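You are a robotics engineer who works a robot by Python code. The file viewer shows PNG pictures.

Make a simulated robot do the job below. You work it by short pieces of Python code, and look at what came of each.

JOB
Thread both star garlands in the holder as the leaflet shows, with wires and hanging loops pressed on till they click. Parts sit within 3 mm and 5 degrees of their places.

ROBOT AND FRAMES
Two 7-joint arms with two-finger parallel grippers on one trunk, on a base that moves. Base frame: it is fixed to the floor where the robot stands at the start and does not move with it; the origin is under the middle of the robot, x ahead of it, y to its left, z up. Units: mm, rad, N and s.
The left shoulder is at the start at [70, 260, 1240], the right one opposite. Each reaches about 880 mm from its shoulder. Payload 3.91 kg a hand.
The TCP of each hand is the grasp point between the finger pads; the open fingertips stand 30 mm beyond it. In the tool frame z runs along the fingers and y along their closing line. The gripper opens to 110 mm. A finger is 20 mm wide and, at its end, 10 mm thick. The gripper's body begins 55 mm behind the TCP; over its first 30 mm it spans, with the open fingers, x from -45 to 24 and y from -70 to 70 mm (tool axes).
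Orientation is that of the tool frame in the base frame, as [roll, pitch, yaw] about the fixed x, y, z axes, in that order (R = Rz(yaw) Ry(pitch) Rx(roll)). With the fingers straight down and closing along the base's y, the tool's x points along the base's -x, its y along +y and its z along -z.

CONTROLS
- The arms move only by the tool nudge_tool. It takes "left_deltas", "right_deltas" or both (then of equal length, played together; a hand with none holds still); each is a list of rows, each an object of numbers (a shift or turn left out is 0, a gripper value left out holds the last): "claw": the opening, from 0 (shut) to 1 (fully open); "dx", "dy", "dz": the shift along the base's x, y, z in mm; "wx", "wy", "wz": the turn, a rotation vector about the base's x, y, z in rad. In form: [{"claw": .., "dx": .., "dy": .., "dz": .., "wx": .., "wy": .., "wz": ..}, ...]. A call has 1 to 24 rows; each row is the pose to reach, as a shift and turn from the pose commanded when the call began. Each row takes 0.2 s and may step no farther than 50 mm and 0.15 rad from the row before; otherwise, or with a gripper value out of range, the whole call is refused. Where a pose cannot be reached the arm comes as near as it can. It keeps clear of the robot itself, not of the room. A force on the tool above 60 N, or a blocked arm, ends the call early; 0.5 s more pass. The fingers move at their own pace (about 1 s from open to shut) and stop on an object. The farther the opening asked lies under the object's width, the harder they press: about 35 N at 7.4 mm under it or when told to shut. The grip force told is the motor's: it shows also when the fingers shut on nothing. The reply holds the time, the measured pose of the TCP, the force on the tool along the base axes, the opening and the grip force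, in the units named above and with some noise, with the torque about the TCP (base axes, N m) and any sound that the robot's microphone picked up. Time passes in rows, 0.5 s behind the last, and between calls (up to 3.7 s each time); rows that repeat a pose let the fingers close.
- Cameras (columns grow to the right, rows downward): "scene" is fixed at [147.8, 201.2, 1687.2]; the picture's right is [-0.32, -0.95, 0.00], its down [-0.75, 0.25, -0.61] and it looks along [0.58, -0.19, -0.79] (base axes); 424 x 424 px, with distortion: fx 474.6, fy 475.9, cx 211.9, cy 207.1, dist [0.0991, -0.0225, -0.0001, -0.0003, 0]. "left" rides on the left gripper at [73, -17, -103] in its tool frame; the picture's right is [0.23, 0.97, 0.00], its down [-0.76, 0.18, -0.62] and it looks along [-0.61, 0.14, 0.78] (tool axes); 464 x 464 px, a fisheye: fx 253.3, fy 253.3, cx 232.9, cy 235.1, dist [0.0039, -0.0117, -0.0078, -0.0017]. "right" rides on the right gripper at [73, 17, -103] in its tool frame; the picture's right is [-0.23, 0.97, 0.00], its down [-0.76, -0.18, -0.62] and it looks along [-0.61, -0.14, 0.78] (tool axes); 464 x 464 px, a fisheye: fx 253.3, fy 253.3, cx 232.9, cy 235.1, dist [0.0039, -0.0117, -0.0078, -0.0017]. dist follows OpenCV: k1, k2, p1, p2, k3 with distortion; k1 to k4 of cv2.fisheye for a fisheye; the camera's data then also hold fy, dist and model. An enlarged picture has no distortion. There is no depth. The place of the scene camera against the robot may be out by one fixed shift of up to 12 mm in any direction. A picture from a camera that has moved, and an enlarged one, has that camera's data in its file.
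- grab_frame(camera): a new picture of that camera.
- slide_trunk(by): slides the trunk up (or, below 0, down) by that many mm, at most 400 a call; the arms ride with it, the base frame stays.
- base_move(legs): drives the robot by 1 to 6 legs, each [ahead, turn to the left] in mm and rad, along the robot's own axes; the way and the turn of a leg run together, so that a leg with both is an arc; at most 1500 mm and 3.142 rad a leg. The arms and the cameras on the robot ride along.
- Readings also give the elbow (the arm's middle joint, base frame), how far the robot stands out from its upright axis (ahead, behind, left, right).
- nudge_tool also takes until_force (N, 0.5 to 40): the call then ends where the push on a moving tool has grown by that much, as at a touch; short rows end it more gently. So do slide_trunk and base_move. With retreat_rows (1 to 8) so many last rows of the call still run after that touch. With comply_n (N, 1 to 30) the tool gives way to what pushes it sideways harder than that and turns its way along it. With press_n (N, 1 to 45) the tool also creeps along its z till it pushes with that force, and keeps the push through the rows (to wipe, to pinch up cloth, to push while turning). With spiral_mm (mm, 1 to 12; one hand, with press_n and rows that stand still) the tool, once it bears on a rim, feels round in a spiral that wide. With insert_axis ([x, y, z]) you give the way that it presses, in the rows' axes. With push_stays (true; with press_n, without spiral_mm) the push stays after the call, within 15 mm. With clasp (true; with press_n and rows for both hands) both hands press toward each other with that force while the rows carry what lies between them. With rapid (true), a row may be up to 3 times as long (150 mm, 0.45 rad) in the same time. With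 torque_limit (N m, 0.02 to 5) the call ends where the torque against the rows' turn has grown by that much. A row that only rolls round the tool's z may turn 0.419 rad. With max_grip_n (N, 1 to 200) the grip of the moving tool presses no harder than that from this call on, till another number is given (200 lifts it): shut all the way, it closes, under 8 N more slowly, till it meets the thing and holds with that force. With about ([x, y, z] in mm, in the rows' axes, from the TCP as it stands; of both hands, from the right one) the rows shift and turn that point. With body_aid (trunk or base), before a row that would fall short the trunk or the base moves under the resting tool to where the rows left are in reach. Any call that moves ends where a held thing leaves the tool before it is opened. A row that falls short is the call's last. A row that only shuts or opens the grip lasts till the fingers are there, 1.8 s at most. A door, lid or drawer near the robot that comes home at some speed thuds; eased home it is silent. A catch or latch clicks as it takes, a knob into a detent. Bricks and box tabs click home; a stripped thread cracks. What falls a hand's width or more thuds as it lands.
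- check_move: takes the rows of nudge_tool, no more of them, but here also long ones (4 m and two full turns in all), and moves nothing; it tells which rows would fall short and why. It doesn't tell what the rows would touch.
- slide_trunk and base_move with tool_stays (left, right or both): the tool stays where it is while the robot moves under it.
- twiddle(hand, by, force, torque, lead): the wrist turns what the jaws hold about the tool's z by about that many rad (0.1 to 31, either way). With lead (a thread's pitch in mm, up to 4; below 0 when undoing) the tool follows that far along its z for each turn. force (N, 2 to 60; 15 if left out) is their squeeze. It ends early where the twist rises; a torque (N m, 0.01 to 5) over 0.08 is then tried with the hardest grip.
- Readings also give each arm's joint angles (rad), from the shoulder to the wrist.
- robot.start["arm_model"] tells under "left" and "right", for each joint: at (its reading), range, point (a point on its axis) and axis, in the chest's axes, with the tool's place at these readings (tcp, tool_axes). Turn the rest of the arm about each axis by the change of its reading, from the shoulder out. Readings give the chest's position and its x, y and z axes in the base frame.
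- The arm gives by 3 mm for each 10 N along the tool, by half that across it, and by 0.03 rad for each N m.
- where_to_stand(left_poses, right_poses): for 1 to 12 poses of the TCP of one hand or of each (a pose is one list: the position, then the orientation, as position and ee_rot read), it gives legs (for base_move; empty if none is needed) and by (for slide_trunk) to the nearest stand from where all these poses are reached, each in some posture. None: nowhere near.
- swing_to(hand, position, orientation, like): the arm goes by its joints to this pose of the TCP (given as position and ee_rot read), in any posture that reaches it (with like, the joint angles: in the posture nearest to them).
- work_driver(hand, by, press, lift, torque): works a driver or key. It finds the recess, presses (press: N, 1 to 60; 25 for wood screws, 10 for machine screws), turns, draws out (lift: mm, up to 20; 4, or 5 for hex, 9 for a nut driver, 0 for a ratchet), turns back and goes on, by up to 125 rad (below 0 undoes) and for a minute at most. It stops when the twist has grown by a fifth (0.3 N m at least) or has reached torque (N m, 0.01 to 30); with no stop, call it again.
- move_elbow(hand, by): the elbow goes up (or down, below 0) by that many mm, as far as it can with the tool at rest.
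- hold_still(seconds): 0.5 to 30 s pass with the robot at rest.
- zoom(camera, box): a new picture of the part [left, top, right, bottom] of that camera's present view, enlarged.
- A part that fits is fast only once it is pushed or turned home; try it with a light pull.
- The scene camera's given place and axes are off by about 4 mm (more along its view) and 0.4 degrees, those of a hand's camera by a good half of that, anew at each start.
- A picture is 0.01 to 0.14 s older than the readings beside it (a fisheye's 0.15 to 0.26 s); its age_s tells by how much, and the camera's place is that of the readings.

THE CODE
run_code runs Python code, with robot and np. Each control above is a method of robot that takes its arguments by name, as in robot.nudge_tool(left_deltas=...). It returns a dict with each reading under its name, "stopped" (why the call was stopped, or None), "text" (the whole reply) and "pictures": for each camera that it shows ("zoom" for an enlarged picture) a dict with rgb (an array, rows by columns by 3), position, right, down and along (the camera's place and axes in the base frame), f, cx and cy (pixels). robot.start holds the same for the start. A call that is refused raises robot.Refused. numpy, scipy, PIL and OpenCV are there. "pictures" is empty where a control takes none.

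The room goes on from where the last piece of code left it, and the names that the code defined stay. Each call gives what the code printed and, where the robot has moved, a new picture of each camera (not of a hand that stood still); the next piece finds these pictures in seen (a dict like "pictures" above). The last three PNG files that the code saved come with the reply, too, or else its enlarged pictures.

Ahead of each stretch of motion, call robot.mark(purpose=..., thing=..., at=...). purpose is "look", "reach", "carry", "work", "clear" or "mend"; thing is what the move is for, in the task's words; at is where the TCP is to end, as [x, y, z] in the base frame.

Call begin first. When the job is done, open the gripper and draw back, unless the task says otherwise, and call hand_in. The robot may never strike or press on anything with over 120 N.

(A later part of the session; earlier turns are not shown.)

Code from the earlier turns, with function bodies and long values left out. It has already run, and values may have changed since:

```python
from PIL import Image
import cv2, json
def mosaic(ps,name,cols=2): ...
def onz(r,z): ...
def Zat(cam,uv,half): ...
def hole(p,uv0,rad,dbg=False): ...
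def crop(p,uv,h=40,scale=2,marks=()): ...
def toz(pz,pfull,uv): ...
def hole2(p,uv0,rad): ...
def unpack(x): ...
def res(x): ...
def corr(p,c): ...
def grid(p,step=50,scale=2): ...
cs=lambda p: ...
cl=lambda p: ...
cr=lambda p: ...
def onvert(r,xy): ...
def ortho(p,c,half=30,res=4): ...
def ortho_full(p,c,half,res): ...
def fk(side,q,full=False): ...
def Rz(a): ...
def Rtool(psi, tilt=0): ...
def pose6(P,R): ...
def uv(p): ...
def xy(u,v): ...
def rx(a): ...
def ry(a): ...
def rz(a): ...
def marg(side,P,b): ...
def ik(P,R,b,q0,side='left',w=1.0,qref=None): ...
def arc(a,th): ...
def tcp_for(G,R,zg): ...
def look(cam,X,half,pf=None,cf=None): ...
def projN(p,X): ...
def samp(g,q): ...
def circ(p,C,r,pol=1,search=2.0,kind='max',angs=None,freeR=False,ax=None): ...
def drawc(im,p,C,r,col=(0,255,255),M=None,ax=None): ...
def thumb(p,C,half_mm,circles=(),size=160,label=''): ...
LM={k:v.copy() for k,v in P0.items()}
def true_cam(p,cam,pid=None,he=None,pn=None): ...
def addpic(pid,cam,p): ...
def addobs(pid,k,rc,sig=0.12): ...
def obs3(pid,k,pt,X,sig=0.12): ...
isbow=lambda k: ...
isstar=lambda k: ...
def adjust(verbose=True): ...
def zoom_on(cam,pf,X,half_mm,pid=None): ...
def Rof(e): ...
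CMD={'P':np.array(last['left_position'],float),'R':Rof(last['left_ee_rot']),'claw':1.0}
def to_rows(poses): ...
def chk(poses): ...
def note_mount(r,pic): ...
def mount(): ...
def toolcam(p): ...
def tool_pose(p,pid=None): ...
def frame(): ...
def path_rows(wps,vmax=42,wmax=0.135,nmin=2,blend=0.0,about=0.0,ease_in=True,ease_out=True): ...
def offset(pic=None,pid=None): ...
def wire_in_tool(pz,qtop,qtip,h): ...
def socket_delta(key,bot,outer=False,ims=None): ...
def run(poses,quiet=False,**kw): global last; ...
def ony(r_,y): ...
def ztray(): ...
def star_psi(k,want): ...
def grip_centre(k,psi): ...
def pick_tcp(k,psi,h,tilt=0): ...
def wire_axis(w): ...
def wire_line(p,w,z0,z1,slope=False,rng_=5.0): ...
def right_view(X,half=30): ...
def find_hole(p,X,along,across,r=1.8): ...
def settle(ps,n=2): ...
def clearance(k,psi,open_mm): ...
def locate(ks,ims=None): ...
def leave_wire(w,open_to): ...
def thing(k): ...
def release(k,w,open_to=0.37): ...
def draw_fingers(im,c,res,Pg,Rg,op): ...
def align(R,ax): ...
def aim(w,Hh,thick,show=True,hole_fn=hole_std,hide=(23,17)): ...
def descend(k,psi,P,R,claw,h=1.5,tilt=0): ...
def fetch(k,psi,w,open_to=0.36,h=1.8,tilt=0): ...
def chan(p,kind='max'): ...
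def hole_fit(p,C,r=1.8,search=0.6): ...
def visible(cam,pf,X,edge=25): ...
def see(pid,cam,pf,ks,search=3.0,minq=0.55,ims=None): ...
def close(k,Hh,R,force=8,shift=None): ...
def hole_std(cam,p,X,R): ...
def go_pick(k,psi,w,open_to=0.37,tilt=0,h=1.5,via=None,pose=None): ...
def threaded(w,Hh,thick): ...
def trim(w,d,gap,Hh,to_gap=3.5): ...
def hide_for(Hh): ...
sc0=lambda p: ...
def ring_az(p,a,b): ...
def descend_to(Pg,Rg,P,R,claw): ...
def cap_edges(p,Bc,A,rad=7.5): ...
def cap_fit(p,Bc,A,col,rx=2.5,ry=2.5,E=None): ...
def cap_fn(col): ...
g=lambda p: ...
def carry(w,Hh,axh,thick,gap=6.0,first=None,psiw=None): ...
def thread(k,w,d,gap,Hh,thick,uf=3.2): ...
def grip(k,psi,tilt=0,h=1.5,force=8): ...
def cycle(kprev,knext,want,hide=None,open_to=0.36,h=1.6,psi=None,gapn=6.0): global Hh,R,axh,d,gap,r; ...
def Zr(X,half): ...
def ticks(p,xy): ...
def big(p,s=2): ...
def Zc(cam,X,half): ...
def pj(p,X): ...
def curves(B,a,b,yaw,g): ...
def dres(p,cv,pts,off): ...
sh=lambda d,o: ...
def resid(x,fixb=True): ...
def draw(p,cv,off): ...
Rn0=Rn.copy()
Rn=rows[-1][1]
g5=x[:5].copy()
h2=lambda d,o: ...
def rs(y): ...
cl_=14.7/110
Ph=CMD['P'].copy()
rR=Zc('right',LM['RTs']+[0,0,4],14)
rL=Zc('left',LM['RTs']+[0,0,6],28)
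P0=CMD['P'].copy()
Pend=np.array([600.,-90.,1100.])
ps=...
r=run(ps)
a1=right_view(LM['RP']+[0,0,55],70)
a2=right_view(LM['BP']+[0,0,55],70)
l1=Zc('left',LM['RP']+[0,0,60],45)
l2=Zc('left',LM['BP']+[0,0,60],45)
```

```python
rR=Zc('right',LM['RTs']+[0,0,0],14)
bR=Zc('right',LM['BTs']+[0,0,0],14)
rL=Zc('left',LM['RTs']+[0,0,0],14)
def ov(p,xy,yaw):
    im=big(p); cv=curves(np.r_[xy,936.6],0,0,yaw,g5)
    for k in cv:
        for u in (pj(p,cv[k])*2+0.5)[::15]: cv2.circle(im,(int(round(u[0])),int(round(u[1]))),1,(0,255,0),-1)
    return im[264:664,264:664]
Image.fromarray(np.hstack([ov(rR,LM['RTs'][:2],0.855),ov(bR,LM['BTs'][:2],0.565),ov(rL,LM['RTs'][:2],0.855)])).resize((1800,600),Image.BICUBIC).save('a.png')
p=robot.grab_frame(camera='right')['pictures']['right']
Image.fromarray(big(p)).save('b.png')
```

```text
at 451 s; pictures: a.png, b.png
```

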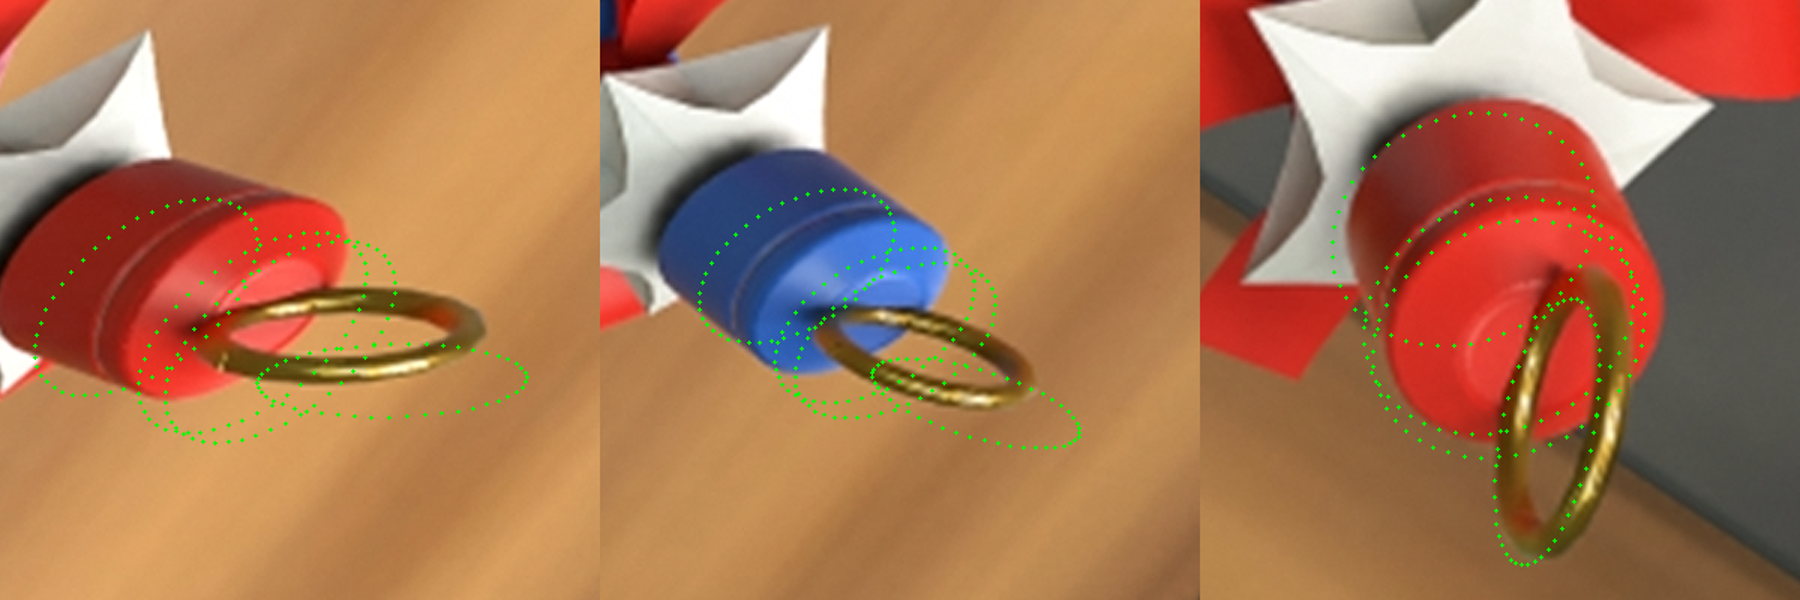

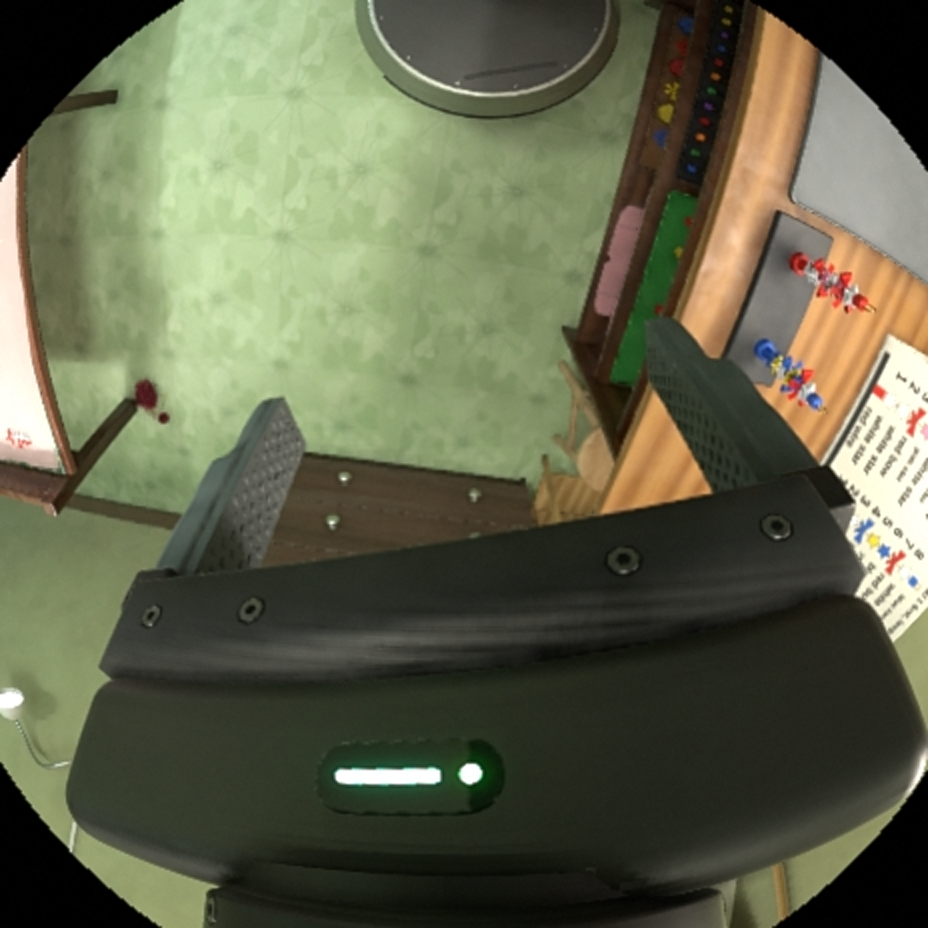

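Request:
hand_in()

```text
Handed in.
```

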